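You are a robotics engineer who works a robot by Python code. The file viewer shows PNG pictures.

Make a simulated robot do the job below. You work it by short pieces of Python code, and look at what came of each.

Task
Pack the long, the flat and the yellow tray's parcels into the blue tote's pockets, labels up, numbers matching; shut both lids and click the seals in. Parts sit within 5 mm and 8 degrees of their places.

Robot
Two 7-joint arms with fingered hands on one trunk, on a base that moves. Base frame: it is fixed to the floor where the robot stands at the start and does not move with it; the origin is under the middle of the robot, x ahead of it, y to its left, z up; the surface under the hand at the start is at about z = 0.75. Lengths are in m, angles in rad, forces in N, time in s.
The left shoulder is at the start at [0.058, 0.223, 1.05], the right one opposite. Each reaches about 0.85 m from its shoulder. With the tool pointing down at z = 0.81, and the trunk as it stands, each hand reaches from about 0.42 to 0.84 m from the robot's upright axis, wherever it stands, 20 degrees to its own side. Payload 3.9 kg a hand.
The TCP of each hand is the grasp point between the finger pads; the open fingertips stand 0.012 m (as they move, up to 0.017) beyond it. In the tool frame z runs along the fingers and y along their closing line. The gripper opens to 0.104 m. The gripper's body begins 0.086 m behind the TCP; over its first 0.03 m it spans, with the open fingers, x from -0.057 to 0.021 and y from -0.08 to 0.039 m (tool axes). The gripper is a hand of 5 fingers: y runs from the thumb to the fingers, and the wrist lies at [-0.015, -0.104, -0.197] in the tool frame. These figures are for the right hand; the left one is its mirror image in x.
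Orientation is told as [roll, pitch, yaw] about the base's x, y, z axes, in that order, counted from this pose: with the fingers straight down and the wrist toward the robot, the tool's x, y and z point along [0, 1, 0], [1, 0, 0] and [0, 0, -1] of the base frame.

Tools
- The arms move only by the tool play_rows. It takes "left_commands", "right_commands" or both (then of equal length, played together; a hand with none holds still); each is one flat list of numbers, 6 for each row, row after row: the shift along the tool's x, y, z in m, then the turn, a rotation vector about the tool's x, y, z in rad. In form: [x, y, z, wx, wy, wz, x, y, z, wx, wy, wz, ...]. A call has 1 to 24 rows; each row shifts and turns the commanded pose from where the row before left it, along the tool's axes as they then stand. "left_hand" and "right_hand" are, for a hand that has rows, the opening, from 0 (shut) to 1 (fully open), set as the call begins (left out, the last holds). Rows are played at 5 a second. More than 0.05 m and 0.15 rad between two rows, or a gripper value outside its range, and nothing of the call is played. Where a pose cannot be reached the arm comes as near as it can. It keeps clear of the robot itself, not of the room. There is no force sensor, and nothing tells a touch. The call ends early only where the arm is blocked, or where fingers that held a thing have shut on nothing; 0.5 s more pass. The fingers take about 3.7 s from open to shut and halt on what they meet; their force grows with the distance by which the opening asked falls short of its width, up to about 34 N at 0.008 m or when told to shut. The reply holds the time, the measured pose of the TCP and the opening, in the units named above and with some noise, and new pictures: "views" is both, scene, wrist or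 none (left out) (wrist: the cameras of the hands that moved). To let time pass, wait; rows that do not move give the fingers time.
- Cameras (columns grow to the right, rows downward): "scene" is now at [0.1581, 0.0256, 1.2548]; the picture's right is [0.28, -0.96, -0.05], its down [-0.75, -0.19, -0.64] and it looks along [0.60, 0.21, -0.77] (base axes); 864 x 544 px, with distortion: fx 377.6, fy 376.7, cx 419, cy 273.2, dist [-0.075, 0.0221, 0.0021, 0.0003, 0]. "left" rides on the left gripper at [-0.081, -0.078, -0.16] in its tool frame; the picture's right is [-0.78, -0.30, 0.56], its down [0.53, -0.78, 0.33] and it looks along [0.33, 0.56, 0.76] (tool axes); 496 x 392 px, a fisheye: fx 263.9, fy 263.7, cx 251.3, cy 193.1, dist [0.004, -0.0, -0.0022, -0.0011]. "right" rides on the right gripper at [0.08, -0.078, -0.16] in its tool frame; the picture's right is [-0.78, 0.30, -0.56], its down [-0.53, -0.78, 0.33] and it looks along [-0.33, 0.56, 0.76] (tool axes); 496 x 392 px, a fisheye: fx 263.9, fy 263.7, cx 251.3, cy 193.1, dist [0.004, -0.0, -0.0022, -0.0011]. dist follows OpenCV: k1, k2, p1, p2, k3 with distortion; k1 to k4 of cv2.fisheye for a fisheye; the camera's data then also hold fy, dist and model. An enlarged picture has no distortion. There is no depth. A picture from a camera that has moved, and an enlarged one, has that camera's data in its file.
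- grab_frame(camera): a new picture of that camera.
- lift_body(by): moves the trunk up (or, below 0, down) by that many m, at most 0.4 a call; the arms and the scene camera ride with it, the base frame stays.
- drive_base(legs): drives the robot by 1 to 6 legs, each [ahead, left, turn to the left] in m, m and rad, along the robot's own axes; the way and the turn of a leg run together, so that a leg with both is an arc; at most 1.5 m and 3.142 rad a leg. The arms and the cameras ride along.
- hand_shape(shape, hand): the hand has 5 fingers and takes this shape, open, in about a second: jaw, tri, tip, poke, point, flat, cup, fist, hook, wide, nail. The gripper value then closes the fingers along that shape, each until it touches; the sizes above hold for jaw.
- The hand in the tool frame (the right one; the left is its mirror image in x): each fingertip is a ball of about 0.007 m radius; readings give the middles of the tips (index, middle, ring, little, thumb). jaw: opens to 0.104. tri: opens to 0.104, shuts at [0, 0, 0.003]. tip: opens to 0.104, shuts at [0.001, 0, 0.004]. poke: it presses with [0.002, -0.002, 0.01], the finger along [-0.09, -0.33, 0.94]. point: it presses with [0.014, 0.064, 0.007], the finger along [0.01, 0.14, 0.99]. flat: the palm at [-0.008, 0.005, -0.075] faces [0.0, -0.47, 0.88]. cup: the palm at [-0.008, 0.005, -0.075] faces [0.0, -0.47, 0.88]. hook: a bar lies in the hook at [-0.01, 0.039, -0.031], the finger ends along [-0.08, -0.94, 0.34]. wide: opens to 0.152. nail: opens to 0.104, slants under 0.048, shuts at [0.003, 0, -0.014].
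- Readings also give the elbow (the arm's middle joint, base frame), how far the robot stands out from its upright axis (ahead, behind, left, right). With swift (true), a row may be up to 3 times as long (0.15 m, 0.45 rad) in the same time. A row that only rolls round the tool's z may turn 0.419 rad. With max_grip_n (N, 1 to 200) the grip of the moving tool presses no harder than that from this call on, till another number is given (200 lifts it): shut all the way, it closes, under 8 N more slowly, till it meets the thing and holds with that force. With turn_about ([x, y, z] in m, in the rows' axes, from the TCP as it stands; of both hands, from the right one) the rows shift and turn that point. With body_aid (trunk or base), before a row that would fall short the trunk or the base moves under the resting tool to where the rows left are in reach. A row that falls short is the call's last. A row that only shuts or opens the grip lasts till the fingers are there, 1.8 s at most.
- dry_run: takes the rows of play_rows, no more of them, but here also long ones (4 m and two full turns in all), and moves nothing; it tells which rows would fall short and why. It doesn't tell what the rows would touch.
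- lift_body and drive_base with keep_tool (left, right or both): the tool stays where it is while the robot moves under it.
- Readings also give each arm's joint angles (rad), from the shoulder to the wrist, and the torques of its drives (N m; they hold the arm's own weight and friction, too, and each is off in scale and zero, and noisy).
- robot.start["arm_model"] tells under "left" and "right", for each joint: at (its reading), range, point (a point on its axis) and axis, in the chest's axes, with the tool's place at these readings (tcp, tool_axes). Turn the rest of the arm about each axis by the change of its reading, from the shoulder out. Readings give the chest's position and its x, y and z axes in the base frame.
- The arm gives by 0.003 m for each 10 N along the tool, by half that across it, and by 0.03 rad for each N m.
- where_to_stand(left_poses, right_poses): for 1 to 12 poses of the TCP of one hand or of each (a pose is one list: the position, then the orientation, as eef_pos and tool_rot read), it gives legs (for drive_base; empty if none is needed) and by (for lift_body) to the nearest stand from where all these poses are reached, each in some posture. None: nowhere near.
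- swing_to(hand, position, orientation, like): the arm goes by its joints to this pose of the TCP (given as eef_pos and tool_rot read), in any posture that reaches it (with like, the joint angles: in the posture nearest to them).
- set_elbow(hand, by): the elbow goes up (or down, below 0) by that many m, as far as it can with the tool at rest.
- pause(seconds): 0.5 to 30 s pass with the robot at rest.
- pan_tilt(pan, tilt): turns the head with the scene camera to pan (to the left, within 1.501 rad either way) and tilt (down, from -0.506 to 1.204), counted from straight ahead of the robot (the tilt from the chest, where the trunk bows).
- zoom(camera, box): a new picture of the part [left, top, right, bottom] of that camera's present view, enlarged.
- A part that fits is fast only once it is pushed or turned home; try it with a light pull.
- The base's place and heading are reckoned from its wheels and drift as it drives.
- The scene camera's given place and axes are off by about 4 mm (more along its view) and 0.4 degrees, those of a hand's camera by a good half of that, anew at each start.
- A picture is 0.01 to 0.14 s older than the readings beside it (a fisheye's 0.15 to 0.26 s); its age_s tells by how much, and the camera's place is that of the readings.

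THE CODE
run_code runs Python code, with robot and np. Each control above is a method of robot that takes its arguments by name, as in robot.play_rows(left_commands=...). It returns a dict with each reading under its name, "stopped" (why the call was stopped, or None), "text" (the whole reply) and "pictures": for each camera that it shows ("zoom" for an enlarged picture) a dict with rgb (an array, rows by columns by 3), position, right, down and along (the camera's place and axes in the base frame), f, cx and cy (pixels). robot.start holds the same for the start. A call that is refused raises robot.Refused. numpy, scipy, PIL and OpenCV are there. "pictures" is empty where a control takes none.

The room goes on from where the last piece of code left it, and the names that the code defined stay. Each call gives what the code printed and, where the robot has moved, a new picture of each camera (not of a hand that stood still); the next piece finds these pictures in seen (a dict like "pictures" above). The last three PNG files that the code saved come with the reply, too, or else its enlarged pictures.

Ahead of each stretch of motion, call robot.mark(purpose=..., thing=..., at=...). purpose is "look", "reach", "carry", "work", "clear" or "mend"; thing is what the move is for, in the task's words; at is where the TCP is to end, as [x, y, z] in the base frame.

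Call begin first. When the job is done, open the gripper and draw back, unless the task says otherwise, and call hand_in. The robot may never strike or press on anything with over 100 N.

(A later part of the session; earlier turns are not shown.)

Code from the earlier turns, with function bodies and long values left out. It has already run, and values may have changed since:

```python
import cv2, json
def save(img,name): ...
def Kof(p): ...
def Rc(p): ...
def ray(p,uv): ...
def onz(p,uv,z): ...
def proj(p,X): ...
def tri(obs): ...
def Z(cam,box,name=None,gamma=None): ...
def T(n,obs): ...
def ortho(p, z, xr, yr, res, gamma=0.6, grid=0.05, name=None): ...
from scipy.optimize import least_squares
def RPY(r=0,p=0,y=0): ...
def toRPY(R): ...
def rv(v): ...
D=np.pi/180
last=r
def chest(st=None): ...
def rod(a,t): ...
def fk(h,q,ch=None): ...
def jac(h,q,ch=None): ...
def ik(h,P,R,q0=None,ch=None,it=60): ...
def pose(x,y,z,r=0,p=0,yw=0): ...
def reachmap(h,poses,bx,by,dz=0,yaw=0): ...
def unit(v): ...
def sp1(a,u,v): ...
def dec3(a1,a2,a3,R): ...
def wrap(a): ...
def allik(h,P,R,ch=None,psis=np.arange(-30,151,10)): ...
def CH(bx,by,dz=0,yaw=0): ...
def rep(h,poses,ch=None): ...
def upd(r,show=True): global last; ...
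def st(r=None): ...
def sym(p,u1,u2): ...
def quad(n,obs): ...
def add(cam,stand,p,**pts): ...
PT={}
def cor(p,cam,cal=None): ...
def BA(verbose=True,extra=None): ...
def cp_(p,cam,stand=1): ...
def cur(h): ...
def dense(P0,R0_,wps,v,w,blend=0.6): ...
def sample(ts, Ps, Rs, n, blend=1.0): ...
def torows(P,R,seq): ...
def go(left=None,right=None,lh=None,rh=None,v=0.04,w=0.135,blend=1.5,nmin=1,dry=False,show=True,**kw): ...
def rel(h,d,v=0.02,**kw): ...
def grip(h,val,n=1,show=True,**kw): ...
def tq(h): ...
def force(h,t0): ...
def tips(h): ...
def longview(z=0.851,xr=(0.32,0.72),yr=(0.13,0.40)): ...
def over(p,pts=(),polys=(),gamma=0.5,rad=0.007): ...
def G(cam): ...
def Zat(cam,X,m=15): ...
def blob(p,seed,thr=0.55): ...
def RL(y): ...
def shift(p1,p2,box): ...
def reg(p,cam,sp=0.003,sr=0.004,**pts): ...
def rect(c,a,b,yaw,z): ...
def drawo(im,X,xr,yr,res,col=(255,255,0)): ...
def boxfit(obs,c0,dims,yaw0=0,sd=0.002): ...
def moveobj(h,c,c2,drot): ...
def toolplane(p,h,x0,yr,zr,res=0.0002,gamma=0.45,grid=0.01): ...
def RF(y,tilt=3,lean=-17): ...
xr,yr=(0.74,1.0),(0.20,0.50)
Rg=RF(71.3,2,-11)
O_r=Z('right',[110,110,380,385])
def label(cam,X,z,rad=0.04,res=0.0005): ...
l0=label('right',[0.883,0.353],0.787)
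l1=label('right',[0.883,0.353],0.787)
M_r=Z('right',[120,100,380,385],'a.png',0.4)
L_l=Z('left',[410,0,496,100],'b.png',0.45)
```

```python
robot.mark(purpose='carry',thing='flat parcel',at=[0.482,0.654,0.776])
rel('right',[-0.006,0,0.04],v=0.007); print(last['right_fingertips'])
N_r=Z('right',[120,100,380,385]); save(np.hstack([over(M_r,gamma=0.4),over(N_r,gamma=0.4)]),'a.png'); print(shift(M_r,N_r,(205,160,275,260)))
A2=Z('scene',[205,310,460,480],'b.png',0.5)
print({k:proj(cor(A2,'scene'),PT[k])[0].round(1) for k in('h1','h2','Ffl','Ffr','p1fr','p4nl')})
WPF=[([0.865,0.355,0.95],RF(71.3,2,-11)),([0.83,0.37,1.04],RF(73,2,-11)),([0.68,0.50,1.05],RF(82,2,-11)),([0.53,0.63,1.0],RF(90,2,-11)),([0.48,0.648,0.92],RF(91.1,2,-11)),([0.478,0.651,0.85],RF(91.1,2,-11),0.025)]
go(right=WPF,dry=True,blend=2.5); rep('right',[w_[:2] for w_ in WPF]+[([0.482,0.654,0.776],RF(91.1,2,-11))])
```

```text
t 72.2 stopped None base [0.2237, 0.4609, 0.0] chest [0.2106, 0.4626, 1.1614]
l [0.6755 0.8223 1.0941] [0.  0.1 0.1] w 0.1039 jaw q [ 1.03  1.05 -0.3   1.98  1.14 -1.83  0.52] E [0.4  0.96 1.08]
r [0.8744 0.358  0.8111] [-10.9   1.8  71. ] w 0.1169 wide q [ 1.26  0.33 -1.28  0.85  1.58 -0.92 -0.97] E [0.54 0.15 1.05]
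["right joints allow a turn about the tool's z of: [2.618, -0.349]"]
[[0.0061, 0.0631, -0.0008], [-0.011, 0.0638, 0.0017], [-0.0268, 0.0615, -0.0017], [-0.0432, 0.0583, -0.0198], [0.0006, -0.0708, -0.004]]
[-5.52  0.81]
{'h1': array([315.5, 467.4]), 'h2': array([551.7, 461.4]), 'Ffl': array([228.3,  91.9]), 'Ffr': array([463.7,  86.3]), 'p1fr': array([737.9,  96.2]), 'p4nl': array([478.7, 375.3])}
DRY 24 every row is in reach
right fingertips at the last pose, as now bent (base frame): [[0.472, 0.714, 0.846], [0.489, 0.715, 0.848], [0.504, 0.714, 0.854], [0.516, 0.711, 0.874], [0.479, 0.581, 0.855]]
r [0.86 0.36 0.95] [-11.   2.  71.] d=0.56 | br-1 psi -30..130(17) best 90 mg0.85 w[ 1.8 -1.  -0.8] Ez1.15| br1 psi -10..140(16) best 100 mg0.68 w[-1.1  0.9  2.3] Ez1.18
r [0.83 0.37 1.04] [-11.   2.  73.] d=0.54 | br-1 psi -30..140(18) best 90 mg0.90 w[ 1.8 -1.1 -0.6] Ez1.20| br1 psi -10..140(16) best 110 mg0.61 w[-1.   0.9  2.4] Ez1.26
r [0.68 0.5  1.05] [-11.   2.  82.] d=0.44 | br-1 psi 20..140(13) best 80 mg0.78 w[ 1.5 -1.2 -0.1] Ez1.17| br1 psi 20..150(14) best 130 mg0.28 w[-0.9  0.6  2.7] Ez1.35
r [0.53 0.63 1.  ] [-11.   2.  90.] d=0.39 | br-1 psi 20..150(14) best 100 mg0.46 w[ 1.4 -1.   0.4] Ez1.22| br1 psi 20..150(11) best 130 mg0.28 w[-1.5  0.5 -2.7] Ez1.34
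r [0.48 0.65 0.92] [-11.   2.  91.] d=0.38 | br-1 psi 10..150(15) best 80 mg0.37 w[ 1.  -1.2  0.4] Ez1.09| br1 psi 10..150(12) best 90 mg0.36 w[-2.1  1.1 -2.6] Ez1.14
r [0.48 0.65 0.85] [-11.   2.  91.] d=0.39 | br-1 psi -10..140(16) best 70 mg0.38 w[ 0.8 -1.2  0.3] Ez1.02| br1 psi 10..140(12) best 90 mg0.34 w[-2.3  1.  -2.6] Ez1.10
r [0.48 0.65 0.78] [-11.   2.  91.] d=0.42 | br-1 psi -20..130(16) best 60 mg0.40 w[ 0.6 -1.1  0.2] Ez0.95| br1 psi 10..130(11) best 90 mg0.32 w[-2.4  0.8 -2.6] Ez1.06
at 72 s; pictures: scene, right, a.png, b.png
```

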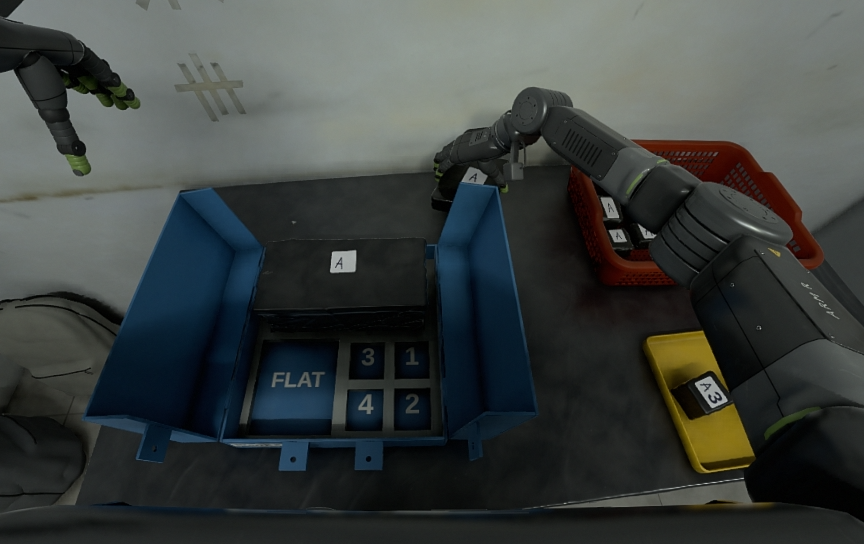

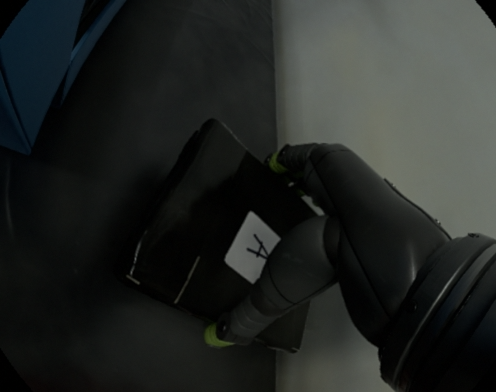

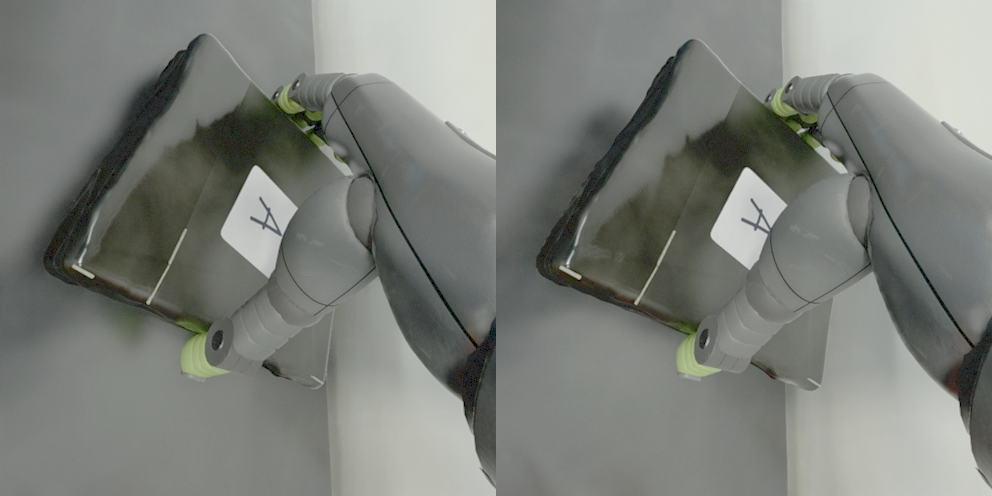

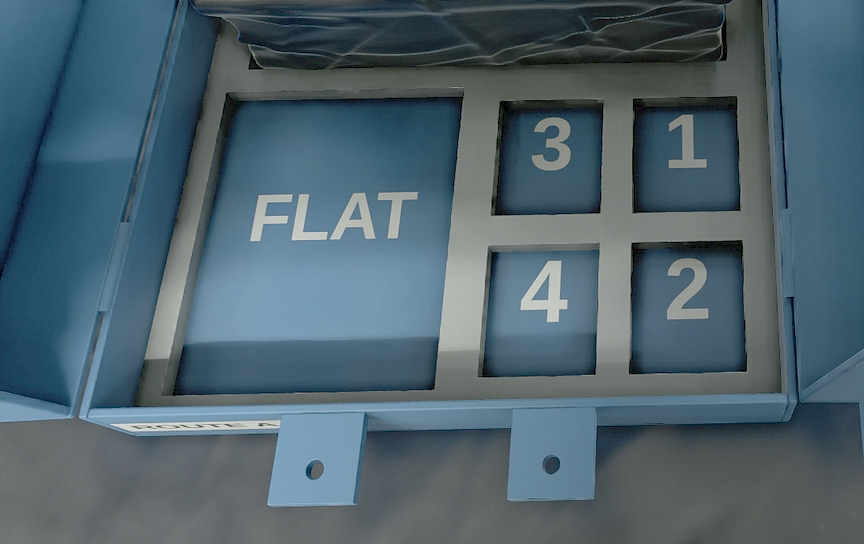

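```python
go(right=WPF[:-1],blend=2.5)
P_r=Z('right',[120,100,380,385]); print(shift(N_r,P_r,(205,160,275,260)),last['right_fingertips'])
print(fk('right',last['right_joint angles'])[2][[1,3,4,5]])
o,d=allik('right',[0.482,0.654,0.776],RF(91.1,2,-11))
for x in o:
    if x['br']==-1: print(x['psi'],x['q'].round(2),round(x['mg'],2),x['E'].round(2))
```

```text
t 76.9 stopped None base [0.2237, 0.4609, 0.0] chest [0.2089, 0.4653, 1.1593]
l [0.6753 0.8223 1.0941] [0.  0.1 0.1] w 0.1039 jaw q [ 1.04  1.05 -0.3   1.98  1.14 -1.83  0.52] E [0.4  0.97 1.08]
r [0.4783 0.6482 0.9194] [-11.3   1.7  90.6] w 0.1146 wide q [ 1.45 -0.03 -1.58  2.    0.97 -1.16  0.46] E [0.57 0.27 1.1 ]
["right joints allow a turn about the tool's z of: [1.222, -1.745]"]
[-2.07  2.07] [[0.0056, 0.0614, -0.0005], [-0.011, 0.0604, 0.0018], [-0.0264, 0.0614, 0.0002], [-0.0432, 0.0583, -0.0198], [0.0008, -0.0727, -0.0047]]
[[0.2464 0.241  1.158 ]
 [0.5688 0.2692 1.1033]
 [0.544  0.3648 1.1065]
 [0.4538 0.5491 1.1197]]
-20 [-0.01 -0.39 -0.79  1.81  0.03 -1.5  -0.92] 0.01 [0.24 0.38 0.86]
-10 [ 0.1  -0.3  -0.87  1.81  0.12 -1.49 -0.77] 0.1 [0.27 0.35 0.85]
0 [ 0.2  -0.22 -0.96  1.81  0.21 -1.47 -0.63] 0.18 [0.31 0.33 0.85]
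10 [ 0.32 -0.15 -1.05  1.81  0.29 -1.43 -0.49] 0.25 [0.34 0.31 0.85]
20 [ 0.44 -0.09 -1.15  1.81  0.37 -1.39 -0.36] 0.31 [0.38 0.29 0.86]
30 [ 0.56 -0.05 -1.26  1.81  0.45 -1.33 -0.23] 0.36 [0.41 0.27 0.88]
40 [ 0.69 -0.01 -1.37  1.81  0.51 -1.27 -0.09] 0.39 [0.44 0.26 0.9 ]
50 [ 0.82  0.01 -1.48  1.81  0.57 -1.19  0.03] 0.41 [0.47 0.26 0.92]
60 [ 0.95  0.01 -1.6   1.81  0.62 -1.11  0.16] 0.41 [0.5  0.26 0.95]
70 [ 1.08 -0.   -1.71  1.81  0.66 -1.03  0.29] 0.4 [0.53 0.26 0.99]
80 [ 1.21 -0.03 -1.83  1.81  0.69 -0.94  0.43] 0.38 [0.54 0.27 1.02]
90 [ 1.33 -0.07 -1.94  1.81  0.7  -0.85  0.57] 0.33 [0.56 0.28 1.06]
100 [ 1.45 -0.12 -2.04  1.81  0.7  -0.76  0.72] 0.28 [0.56 0.3  1.1 ]
110 [ 1.57 -0.19 -2.14  1.81  0.67 -0.67  0.88] 0.22 [0.56 0.32 1.13]
120 [ 1.68 -0.26 -2.23  1.81  0.62 -0.58  1.08] 0.14 [0.56 0.34 1.16]
130 [ 1.79 -0.35 -2.31  1.81  0.52 -0.5   1.31] 0.06 [0.55 0.37 1.19]
at 77 s; pictures: scene, right, 158_zoom.png
```

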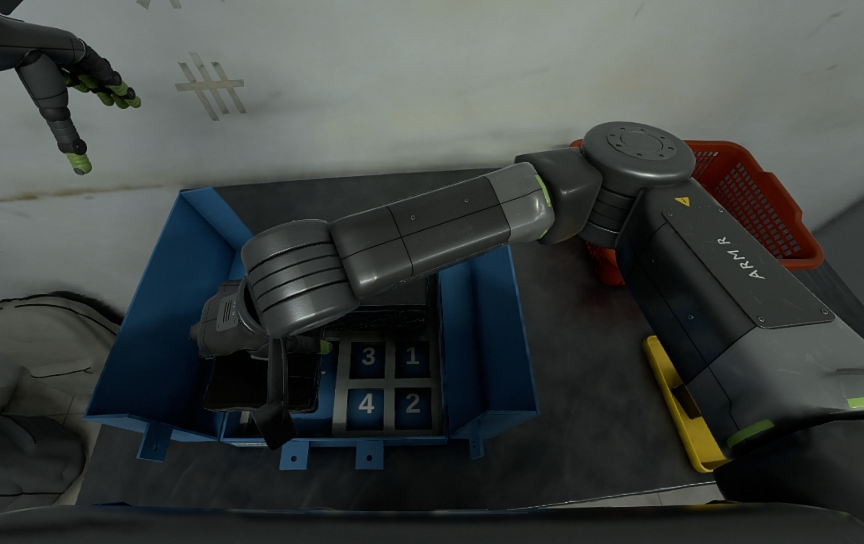

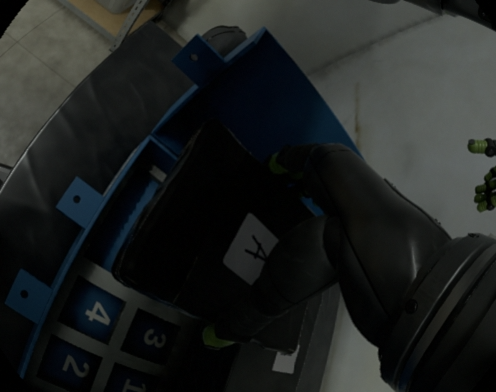

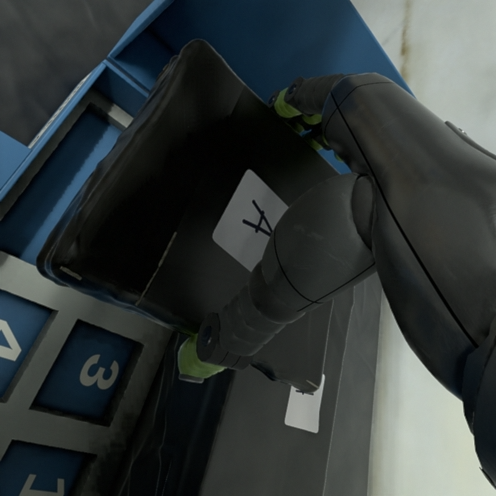

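```python
upd(robot.set_elbow(hand='right',by=0.065))
P_r=Z('right',[120,100,380,385]); save(np.hstack([cv2.resize(over(q,gamma=0.4),None,fx=1.5,fy=1.5,interpolation=cv2.INTER_CUBIC) for q in(M_r,P_r)]),'a.png')
Q_s=Z('scene',[170,320,450,480],'b.png',0.4); Q_r=Z('right',[10,120,200,392],'c.png',0.45)
```

```text
t 77.8 stopped None base [0.2237, 0.4609, 0.0] chest [0.2088, 0.4655, 1.159]
l [0.6747 0.8225 1.0948] [0.  0.1 0.1] w 0.1039 jaw q [ 1.04  1.05 -0.3   1.98  1.14 -1.83  0.52] E [0.4  0.97 1.08]
r [0.478  0.6483 0.9195] [-11.3   1.7  90.6] w 0.1146 wide q [ 1.67 -0.04 -1.73  2.    1.03 -0.96  0.6 ] E [0.58 0.27 1.17]
at 78 s; pictures: scene, a.png, b.png, c.png
```

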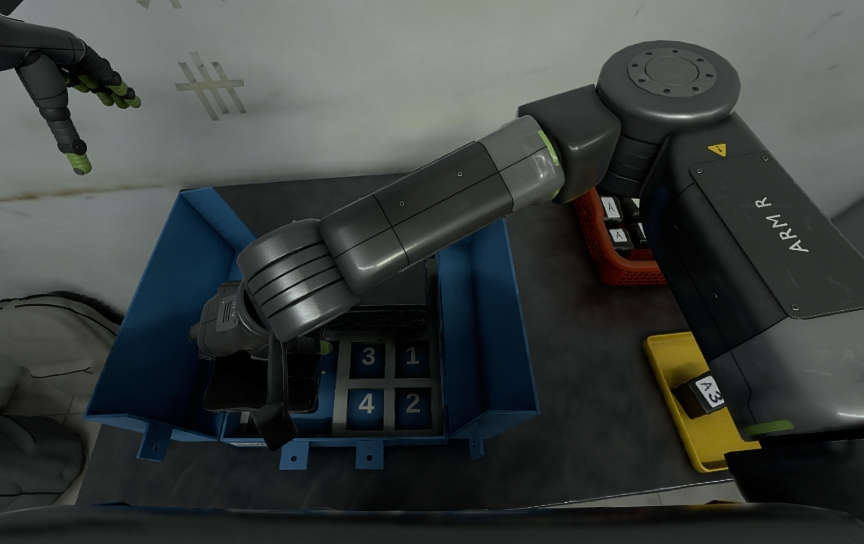

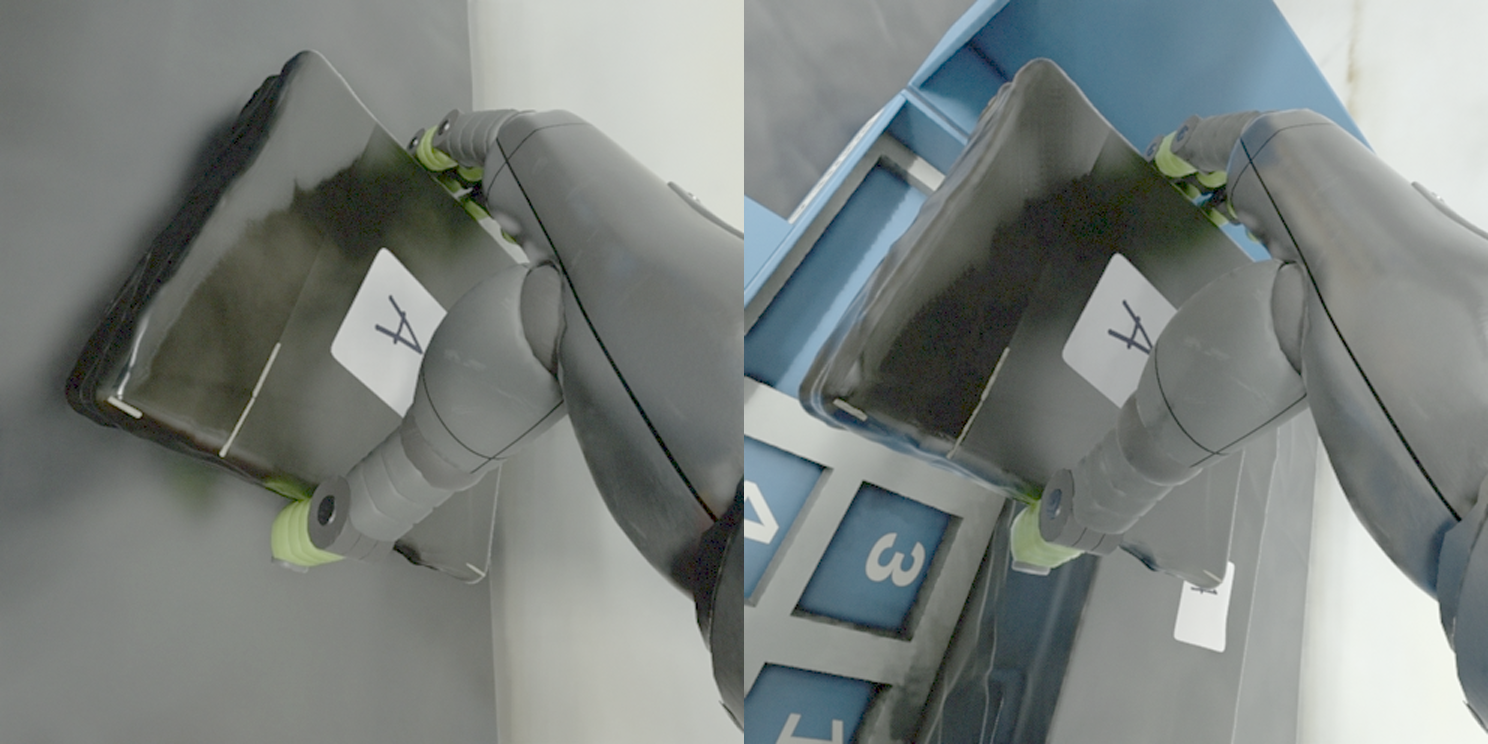

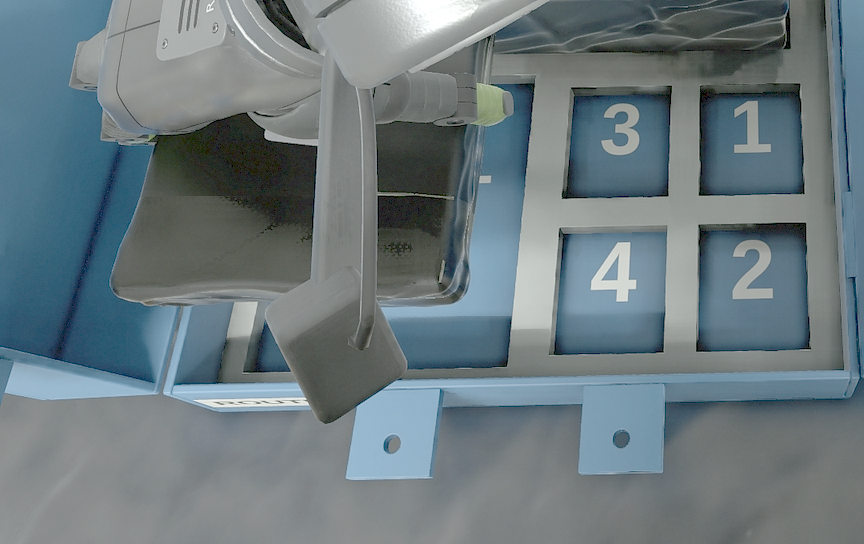

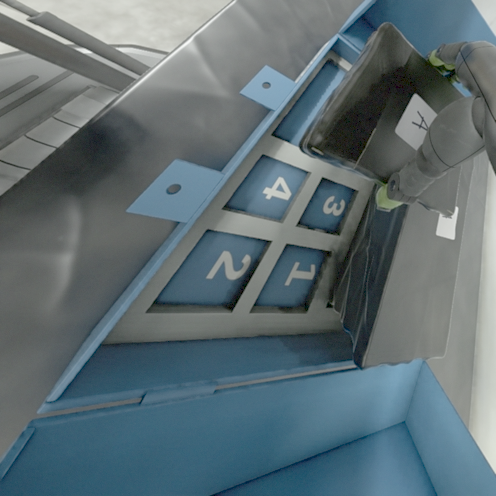

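```python
a2=reg(A2,'scene',h1=(314,469),h2=(551.5,463.5),Ffl=(227,93),Ffr=(464,88),p1fr=(738,96),p3fl=(499,100),p4nl=(478,377),p1nr=(740,211))
for k,u in dict(Fnl=(160,396),Fnr=(435,390),p2nr=(747,372),p2nl=(629,374),p2fr=(743,240)).items(): PT[k]=onz(a2,u,0.7665)
Fq=np.array([PT[k] for k in('Fnl','Ffl','Ffr','Fnr')]); print(Fq,Fq.mean(0))
um=(np.array([(384,248),(331,351),(278,344),(222,456),(109,398),(141,415),(467,565),(483,574),(376,326),(391,296),(377,123),(307,51)])+0.5)/1.5-0.5
up=(np.array([(1118,253),(1062,353),(1008,349),(949,458),(835,401),(866,418),(1204,571),(1220,580),(1109,329),(1124,300),(1112,129),(1040,58)])-[744,0]+0.5)/1.5-0.5
mr=cor(M_r,'right'); Xm=onz(mr,um,0.787); print(Xm)
cm=np.array([0.8815,0.3595,0.787]); ym=-18.7
save(drawo(ortho(mr,0.787,xr,yr,0.0004,gamma=0.45,grid=0.02),rect(cm,0.144,0.121,ym,0.787),xr,yr,0.0004),'a.png')
qs=reg(Q_s,'scene',h1=(392,444),h2=(621.5,439),Ffr=(536,75),p1fr=(801,84),p3fl=(570,87),p4nl=(550,355),p2nr=(810,350),Fnl=(243,373),Fnr=(508,368))
qr=reg(Q_r,'right',h1=(266.5,85.5),h2=(174,188.5),Fnr=(272,135),p4nl=(262,153),p4nr=(222,208),p2nl=(206,230),p2nr=(146,312),p2fl=(272,241),p2fr=(233,313),p3nl=(321,177),p4fl=(311,172))
def like(p,q): return {**p,**{k:q[k] for k in('position','right','down','along')}}
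pr=like(P_r,qr)
Xo=(Xm-cm)@rv([0,0,ym*D])
def posefit(obs,c0,r0=(0,0,0)):
    f=lambda x:np.concatenate([(proj(p,x[:3]+X@rv(x[3:]).T)-np.array(u)).ravel() for p,X,u in obs])
    s=least_squares(f,np.r_[c0,r0],x_scale=0.01); print('c',s.x[:3],'rot',(s.x[3:]/D).round(2),'rms',np.sqrt((s.fun**2).mean()).round(2)); return s.x
x=posefit([(pr,Xo,up)],[0.48,0.65,0.935])
x=posefit([(pr,Xo,up),(qs,Xo[[3,4,5]],[(453,199),(441,283),(443,261)])],[0.48,0.65,0.935])
xr2,yr2=(0.38,0.58),(0.56,0.76)
save(np.hstack([drawo(ortho(q,x[2]-0.001,xr2,yr2,0.0004,gamma=0.45,grid=0.02),rect(x,0.144,0.121,x[5]/D,0.787),xr2,yr2,0.0004) for q in(pr,qs)]),'b.png')
```

```text
reg scene pre [ 0.8 -1.2] rms 0.65
[[0.4034 0.7202 0.7665]
 [0.5552 0.7219 0.7665]
 [0.558  0.5946 0.7665]
 [0.4056 0.5909 0.7665]] [0.4806 0.6569 0.7665]
[[0.8717 0.3769 0.787 ]
 [0.8537 0.34   0.787 ]
 [0.835  0.3393 0.787 ]
 [0.8238 0.3109 0.787 ]
 [0.7945 0.3221 0.787 ]
 [0.8021 0.3191 0.787 ]
 [0.9217 0.2786 0.787 ]
 [0.9307 0.275  0.787 ]
 [0.871  0.3502 0.787 ]
 [0.8768 0.3613 0.787 ]
 [0.8632 0.4222 0.787 ]
 [0.8297 0.434  0.787 ]]
reg scene pre [ 0.3 -1.8] rms 0.43
reg right pre [-0.5  0.1] rms 1.01
c [0.479  0.6491 0.9309] rot [ 0.72 -2.14  0.52] rms 0.46
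c [0.4791 0.6492 0.9308] rot [ 1.08 -2.42  0.59] rms 0.59
at 78 s; pictures: a.png, b.png
```

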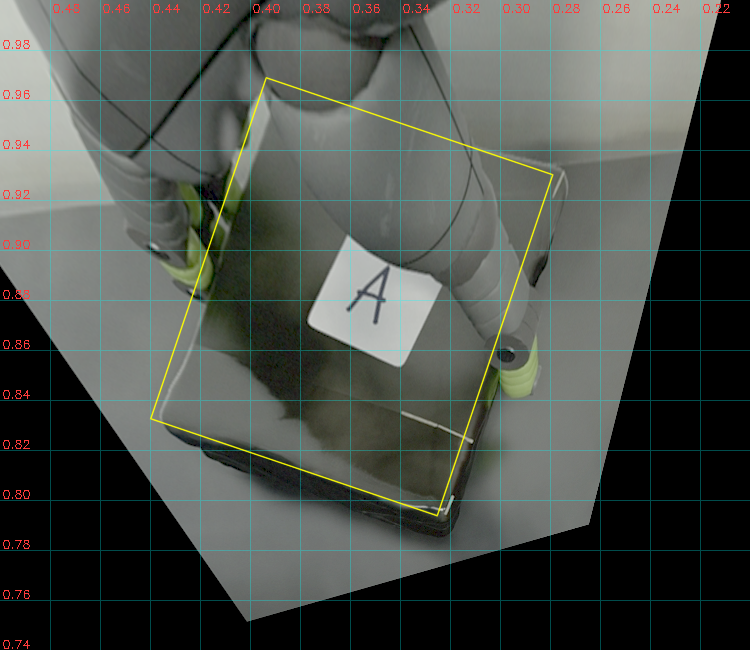

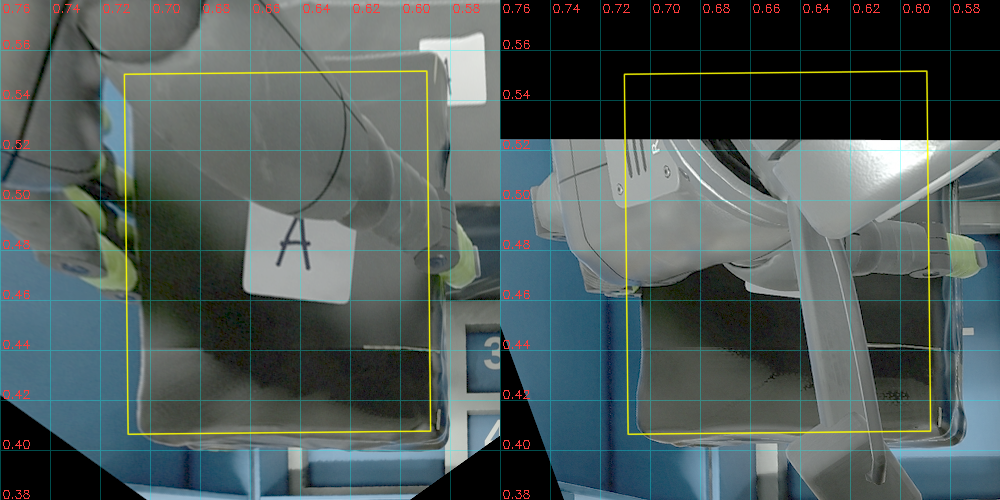

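```python
Pn,Rn=moveobj('right',[0.479,0.644,0.931],[0.4806,0.655,0.811],[-1.0,2.3,0.7])
print(Pn,toRPY(Rn)/D)
t0=tq('right')
go(right=[(Pn+[0,0,0.06],Rn,0.02),(Pn,Rn,0.012)]); print(force('right',t0))
Q_s=Z('scene',[205,310,410,450],'b.png',0.4); Q_r=Z('right',[60,80,330,385],'c.png',0.4)
```

```text
[0.4791 0.6591 0.7995] [-8.968   2.62   91.4287]
t 80.2 stopped None base [0.2237, 0.4608, 0.0] chest [0.2086, 0.462, 1.1591]
l [0.6743 0.8206 1.0938] [0.  0.1 0.1] w 0.1039 jaw q [ 1.03  1.05 -0.3   1.98  1.14 -1.83  0.52] E [0.4  0.96 1.08]
r [0.4811 0.6592 0.8023] [-9.2  1.7 91.3] w 0.1143 wide q [ 1.12 -0.02 -1.67  1.82  0.75 -1.06  0.28] E [0.53 0.26 1.  ]
["right joints allow a turn about the tool's z of: [1.222, -1.571]"]
[-6.2  3.8 -5.1]
at 80 s; pictures: scene, right, b.png, c.png
```

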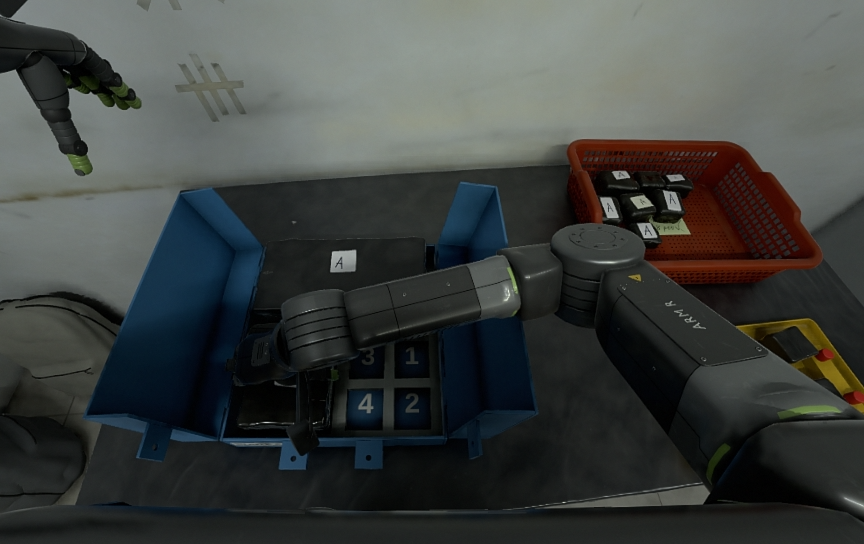

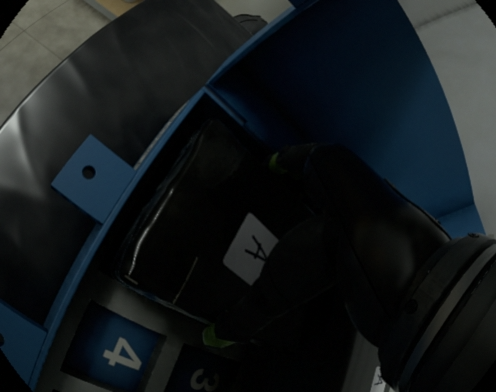

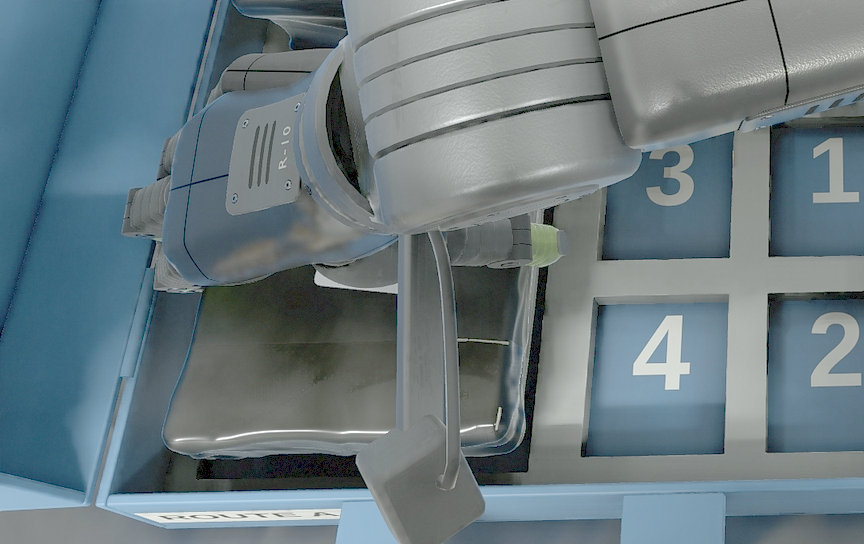

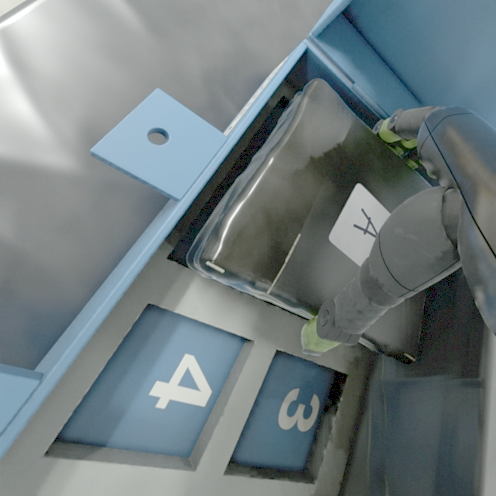

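```python
print(t0,tq('right'))
upd(robot.lift_body(by=0.11,keep_tool='right')); print(tq('right'),last['chest axes'])
print(fk('right',last['right_joint angles'])[2][[1,3,4,5]])
Q_s=Z('scene',[220,250,480,420],'b.png',0.4); Q_r=Z('right',[60,80,330,385],'c.png',0.4)
```

```text
[ 8.46  1.52  8.47  0.59 -0.74  0.44 -0.1 ] [ 6.68 -2.36  4.56  2.17 -0.2   0.4   0.05]
t 82.4 stopped None base [0.2237, 0.4609, 0.0] chest [0.1944, 0.4628, 1.2685]
l [0.6746 0.8204 1.2037] [0.  0.1 0.1] w 0.1039 jaw q [ 1.01  1.02 -0.34  1.94  1.11 -1.81  0.5 ] E [0.39 0.96 1.19]
r [0.4812 0.6591 0.802 ] [-9.2  1.5 91.2] w 0.1142 wide q [ 0.93 -0.02 -1.8   1.56  0.64 -0.8   0.2 ] E [0.49 0.26 1.07]
[ 5.91 -3.22  4.18  3.03 -0.03  0.32 -0.02] [[1.0, -0.001, -0.0012], [0.001, 1.0, -0.0011], [0.0012, 0.0011, 1.0]]
[[0.232  0.2385 1.2688]
 [0.4911 0.264  1.069 ]
 [0.4936 0.3583 1.0393]
 [0.4649 0.5584 1.0018]]
at 82 s; pictures: scene, left, b.png, c.png
```

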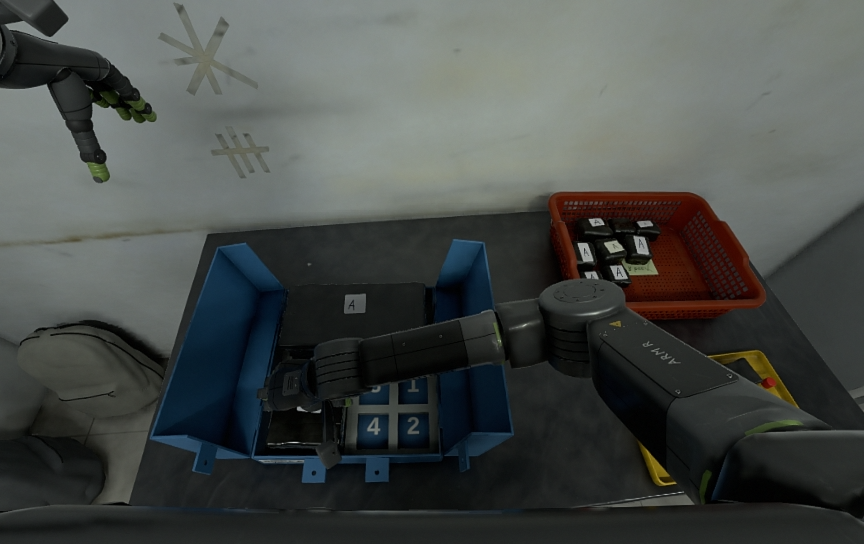

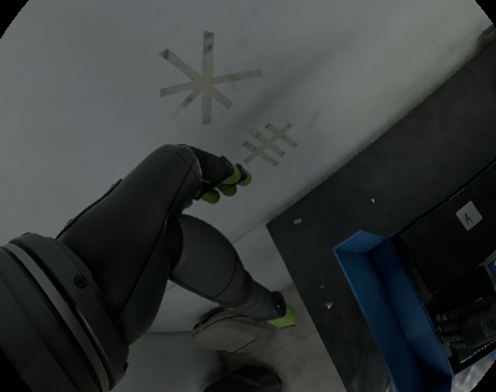

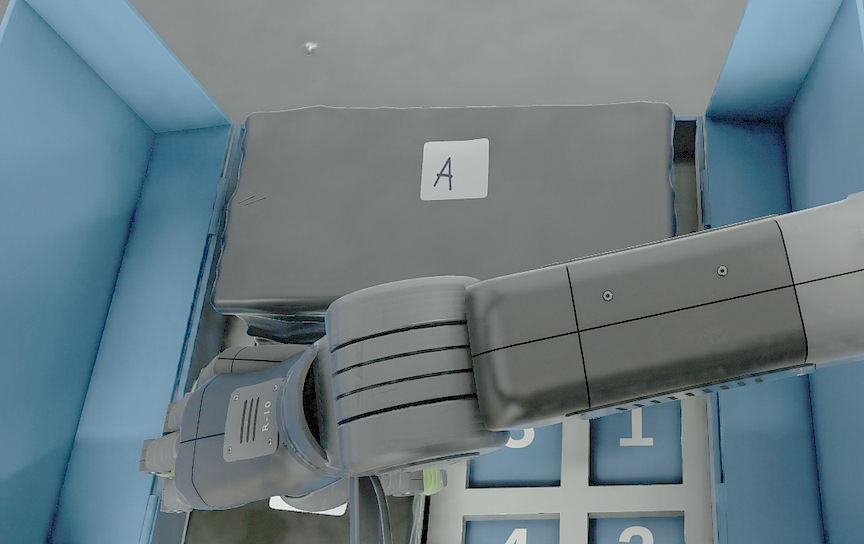

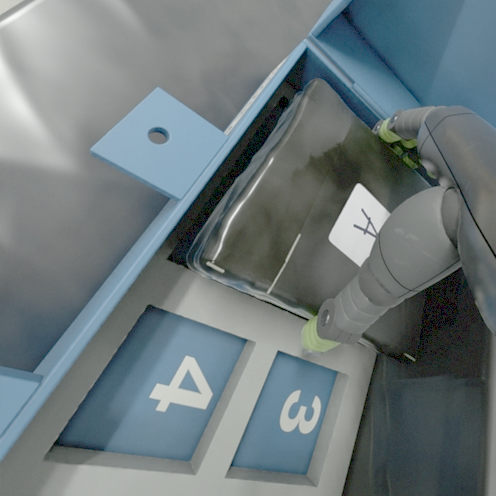

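```python
a=Zat('left',[[0.44,0.70,0.81],[0.53,0.76,0.81],[0.53,0.70,0.81],[0.44,0.76,0.81]],8); save(over(a,gamma=0.4),'a.png')
b=Z('right',[235,120,325,200],'b.png',0.4)
c=Zat('scene',[[0.44,0.70,0.81],[0.53,0.76,0.81],[0.53,0.70,0.81],[0.44,0.76,0.81]],10); save(over(c,gamma=0.4),'c.png')
print(tips('right'),last['right_fingertips'])
```

```text
[[0.4737 0.7198 0.7991]
 [0.4911 0.7197 0.8003]
 [0.506  0.7211 0.8043]
 [0.5195 0.7189 0.8268]
 [0.4811 0.5865 0.8085]] [[0.0064, 0.0609, 0.0002], [-0.011, 0.0604, 0.0018], [-0.0264, 0.0614, 0.0002], [-0.0432, 0.0583, -0.0198], [0.0008, -0.0727, -0.0047]]
at 82 s; pictures: a.png, b.png, c.png
```

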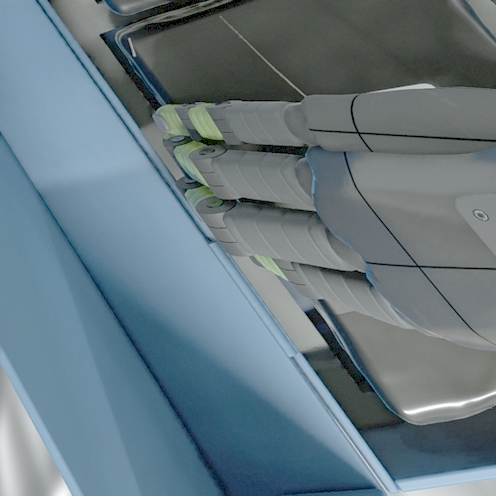

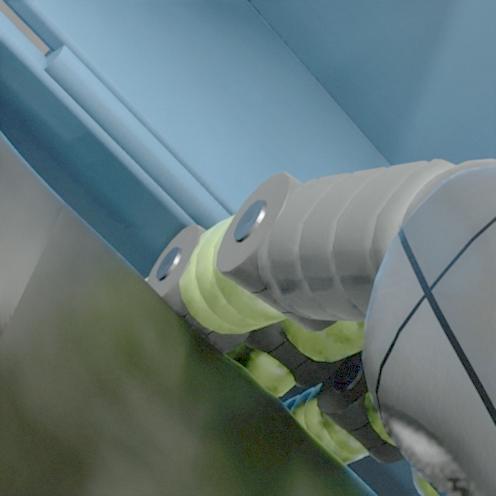

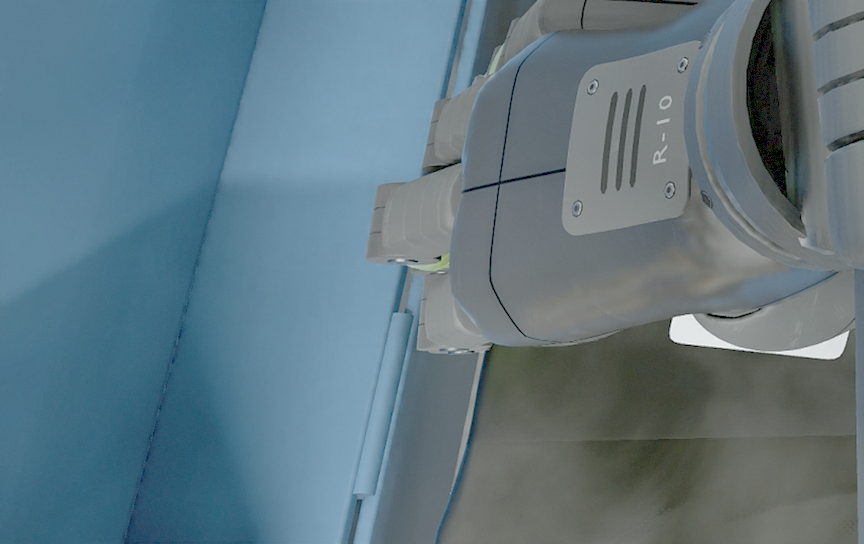

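```python
P,R=cur('right')
def onx(p,uv,x0,h='right'):
    P,R=cur(h); d=R.T@ray(p,uv)[0]; o=R.T@(p['position']-P); X=o+d*(x0-o[0])/d[0]; return X,P+R@X
al,br_,cs=cor(a,'left'),cor(b,'right'),cor(c,'scene')
print('mid PIP L',onx(al,(211,203),-0.018)); print('mid DIP L',onx(al,(186,183),-0.018))
print('ring PIP L',onx(al,(209,153),-0.034)); print('ring DIP L',onx(al,(178,141),-0.034))
print('idx PIP R',onx(br_,(251,221),0.013)); print('idx DIP R',onx(br_,(169,264),0.013))
print('mid PIP S',onx(cs,(400,261),-0.004)); print('idx PIP S',onx(cs,(455,351),0.013))
print('wall L',onz(al,[(208,243),(290,358),(100,95),(370,490)],0.809)); print('wall S',onz(cs,[(420,280),(378,500),(485,20)],0.809))
print('mid PIP outer S',onz(cs,[(370,225)],0.836),'idx',onz(cs,[(420,315)],0.836))
print('mid outer L',onz(al,[(205,228)],0.836),onz(al,[(183,195)],0.816))
print('parcel left L',onz(al,[(130,45),(165,98),(335,330),(395,410)],0.812),'pocket',onz(al,[(100,35),(360,390)],0.7665))
```

```text
mid PIP L (array([-0.018 ,  0.0661, -0.0367]), array([0.4918, 0.7264, 0.8393]))
mid DIP L (array([-0.018 ,  0.0698, -0.0118]), array([0.4957, 0.7296, 0.8146]))
ring PIP L (array([-0.034 ,  0.0542, -0.0345]), array([0.5082, 0.7149, 0.84  ]))
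ring DIP L (array([-0.034 ,  0.0616, -0.0125]), array([0.5115, 0.7218, 0.8181]))
idx PIP R (array([ 0.013 ,  0.0602, -0.0318]), array([0.4621, 0.7197, 0.8297]))
idx DIP R (array([ 0.013 ,  0.0643, -0.0105]), array([0.4654, 0.7233, 0.8086]))
mid PIP S (array([-0.004 ,  0.0744, -0.024 ]), array([0.4798, 0.7342, 0.8243]))
idx PIP S (array([0.013 , 0.0707, 0.0062]), array([0.4679, 0.7293, 0.7919]))
wall L [[0.4726 0.7367 0.809 ]
 [0.4314 0.7359 0.809 ]
 [0.5354 0.739  0.809 ]
 [0.3907 0.7395 0.809 ]]
wall S [[0.4799 0.7347 0.809 ]
 [0.4304 0.7325 0.809 ]
 [0.5445 0.7338 0.809 ]]
mid PIP outer S [0.4846 0.7382 0.836 ] idx [0.4642 0.7217 0.836 ]
mid outer L [0.4836 0.7344 0.836 ] [0.4921 0.7338 0.816 ]
parcel left L [[0.5512 0.7134 0.812 ]
 [0.5273 0.7149 0.812 ]
 [0.438  0.7146 0.812 ]
 [0.4124 0.7142 0.812 ]] pocket [[0.5558 0.7207 0.7665]
 [0.4049 0.7188 0.7665]]
at 82 s; pictures: none, as the robot has not moved
```

```python
Pn,Rn=moveobj('right',[0.485,0.72,0.80],[0.485,0.7168,0.799],[4.0,0,0])
t0=tq('right')
go(right=[(Pn,Rn,0.003)],w=0.04); print(Pn,toRPY(Rn)/D,force('right',t0),tq('right')); print(tips('right'))
def flatviews():
    global a,b,c
    a=Zat('left',[[0.40,0.60,0.79],[0.56,0.74,0.81],[0.56,0.60,0.79],[0.40,0.74,0.81]],4); save(over(a,gamma=0.4),'a.png')
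    b=Z('right',[60,80,330,385],'b.png',0.4)
    c=Zat('scene',[[0.39,0.57,0.78],[0.53,0.76,0.81],[0.53,0.57,0.81],[0.39,0.76,0.81]],5); save(over(c,gamma=0.4),'c.png')
flatviews()
```

```text
t 83.6 stopped None base [0.2237, 0.461, 0.002] chest [0.1952, 0.4661, 1.2693]
l [0.6743 0.8208 1.2046] [0.  0.1 0.1] w 0.1039 jaw q [ 1.01  1.02 -0.34  1.94  1.11 -1.82  0.5 ] E [0.39 0.96 1.19]
r [0.4805 0.6562 0.7939] [-8.8 -1.1 91.4] w 0.1138 wide q [ 0.9   0.02 -1.8   1.56  0.61 -0.73  0.19] E [0.49 0.25 1.06]
["right joints allow a turn about the tool's z of: [1.222, -1.222]"]
[0.4812 0.6559 0.7967] [-9.2481 -2.4522 91.1582] [ 2.3 -2.8  5. ] [ 8.2  -2.3   5.91  2.97 -0.34  0.41 -0.08]
[[0.4709 0.7179 0.7938]
 [0.4895 0.7168 0.7943]
 [0.5049 0.7172 0.7996]
 [0.5187 0.715  0.8212]
 [0.4808 0.5834 0.797 ]]
at 84 s; pictures: scene, right, a.png, b.png, c.png
```

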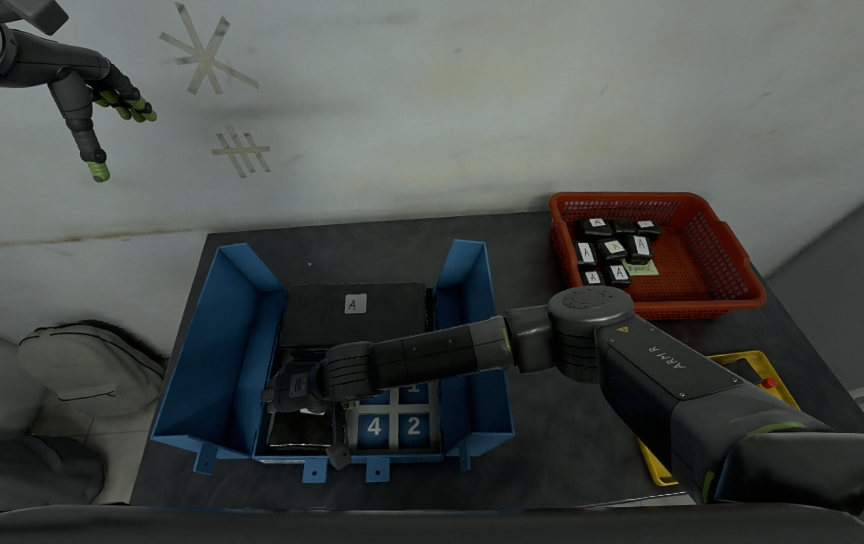

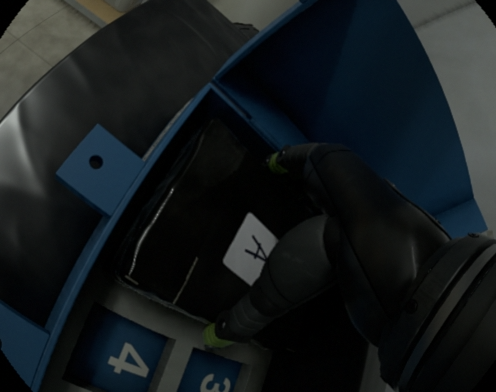

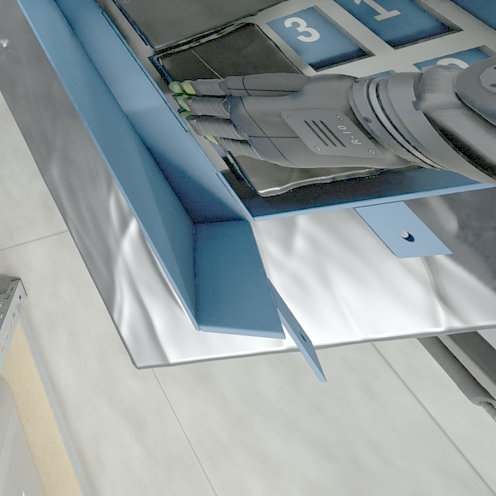

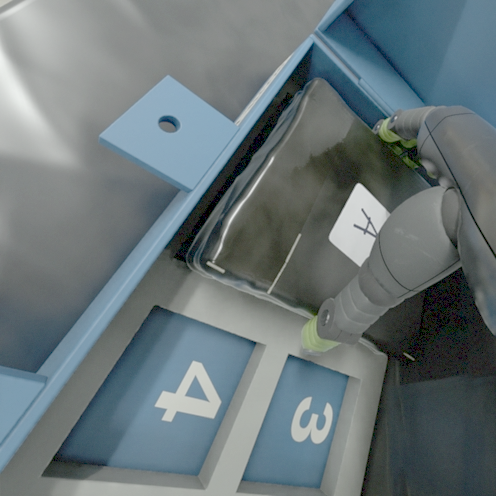

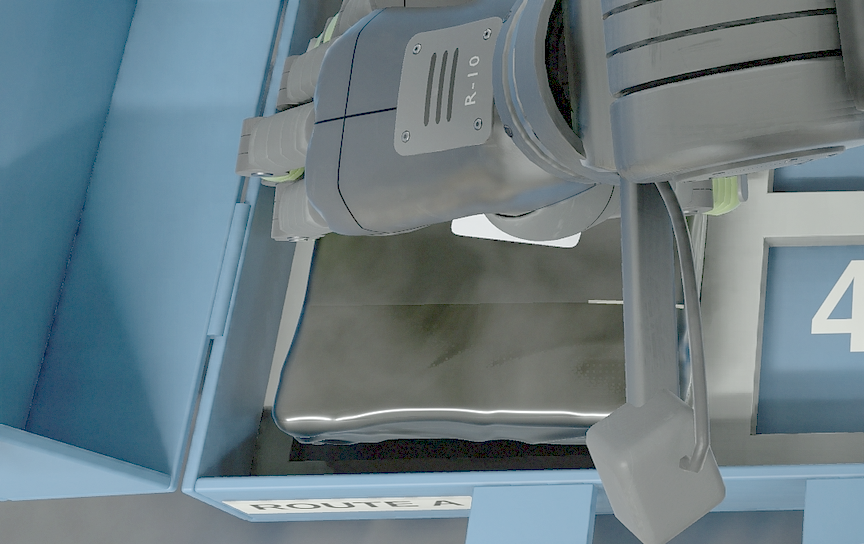

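```python
rb=reg(b,'right',h1=(170,124),Fnr=(172,258),p4nl=(155,305),p4fl=(265,344),p4nr=(42,474),p4fr=(214,484),p3nl=(288,354),p3nr=(236,486),p3fl=(360,380))
a=Z('left',[415,255,496,345],'a.png',0.4)
xr2,yr2=(0.385,0.575),(0.57,0.74)
ims=[drawo(ortho(q,z,xr2,yr2,0.0004,gamma=0.4,grid=0.01),Fq,xr2,yr2,0.0004) for q,z in((rb,0.7665),(cor(a,'left'),0.7665),(cor(c,'scene'),0.7665))]
save(np.hstack(ims),'b.png')
x=posefit([(like(P_r,rb),Xo,up)],[0.48,0.65,0.81])
```

```text
reg right pre [0.1 1.3] rms 2.05
c [0.4809 0.6557 0.8069] rot [3.4  0.32 1.16] rms 0.46
at 84 s; pictures: a.png, b.png
```

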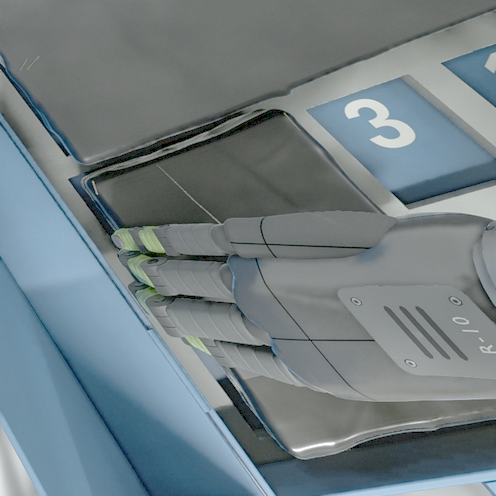

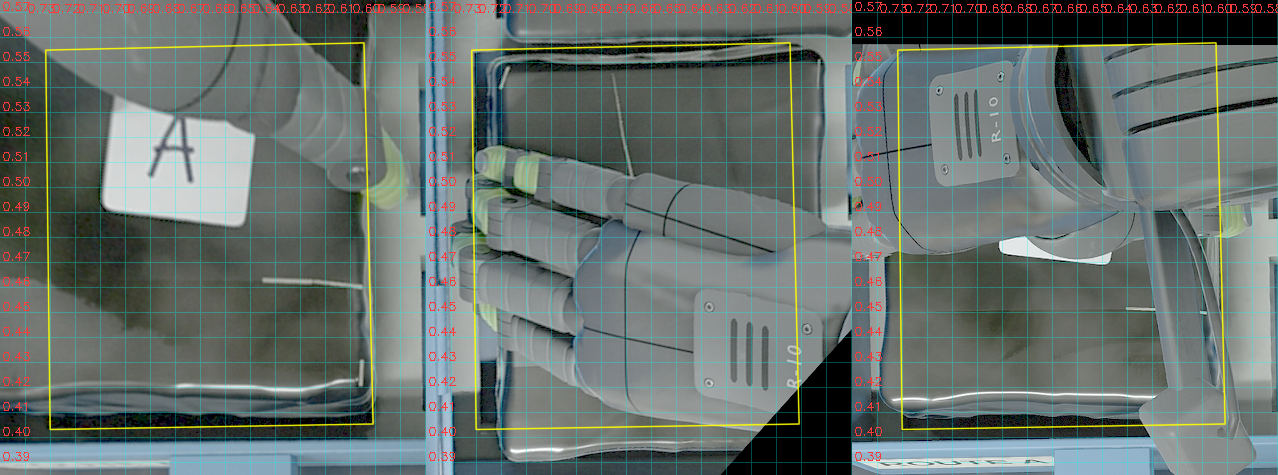

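```python
t0=tq('right')
P1,R1=moveobj('right',[0.485,0.717,0.795],[0.484,0.7175,0.787],[0,0,0])
P2,R2=moveobj('right',[0.485,0.717,0.795],[0.484,0.7175,0.779],[-1.5,0,0])
go(right=[(P1,R1,0.004),(P2,R2,0.004)],w=0.04); print(P2,toRPY(R2)/D,force('right',t0),tq('right')); print(tips('right'))
b=Z('right',[60,80,330,385],'b.png',0.4); a=Z('left',[415,255,496,345],'a.png',0.4)
c=Zat('scene',[[0.39,0.57,0.78],[0.53,0.76,0.81],[0.53,0.57,0.81],[0.39,0.76,0.81]],5); save(over(c,gamma=0.4),'c.png')
```

```text
t 84.9 stopped None base [0.2237, 0.4609, 0.0] chest [0.1938, 0.4645, 1.268]
l [0.6748 0.821  1.2056] [0.  0.1 0.1] w 0.1039 jaw q [ 1.01  1.02 -0.34  1.94  1.11 -1.81  0.5 ] E [0.39 0.96 1.19]
r [0.4803 0.6574 0.7845] [-8.9 -0.3 91.2] w 0.1137 wide q [ 0.89  0.   -1.81  1.52  0.6  -0.73  0.19] E [0.49 0.26 1.06]
["right joints allow a turn about the tool's z of: [1.047, -1.222]"]
[0.4795 0.6567 0.7795] [-8.7858  0.4109 91.4438] [-1.2  0.7 -7.9] [ 5.91 -1.15  2.84  1.63 -0.19 -0.37 -0.18]
[[0.4728 0.7195 0.784 ]
 [0.4896 0.7179 0.7841]
 [0.5056 0.719  0.789 ]
 [0.5187 0.7164 0.8111]
 [0.4802 0.5861 0.7873]]
at 85 s; pictures: scene, right, b.png, a.png, c.png
```

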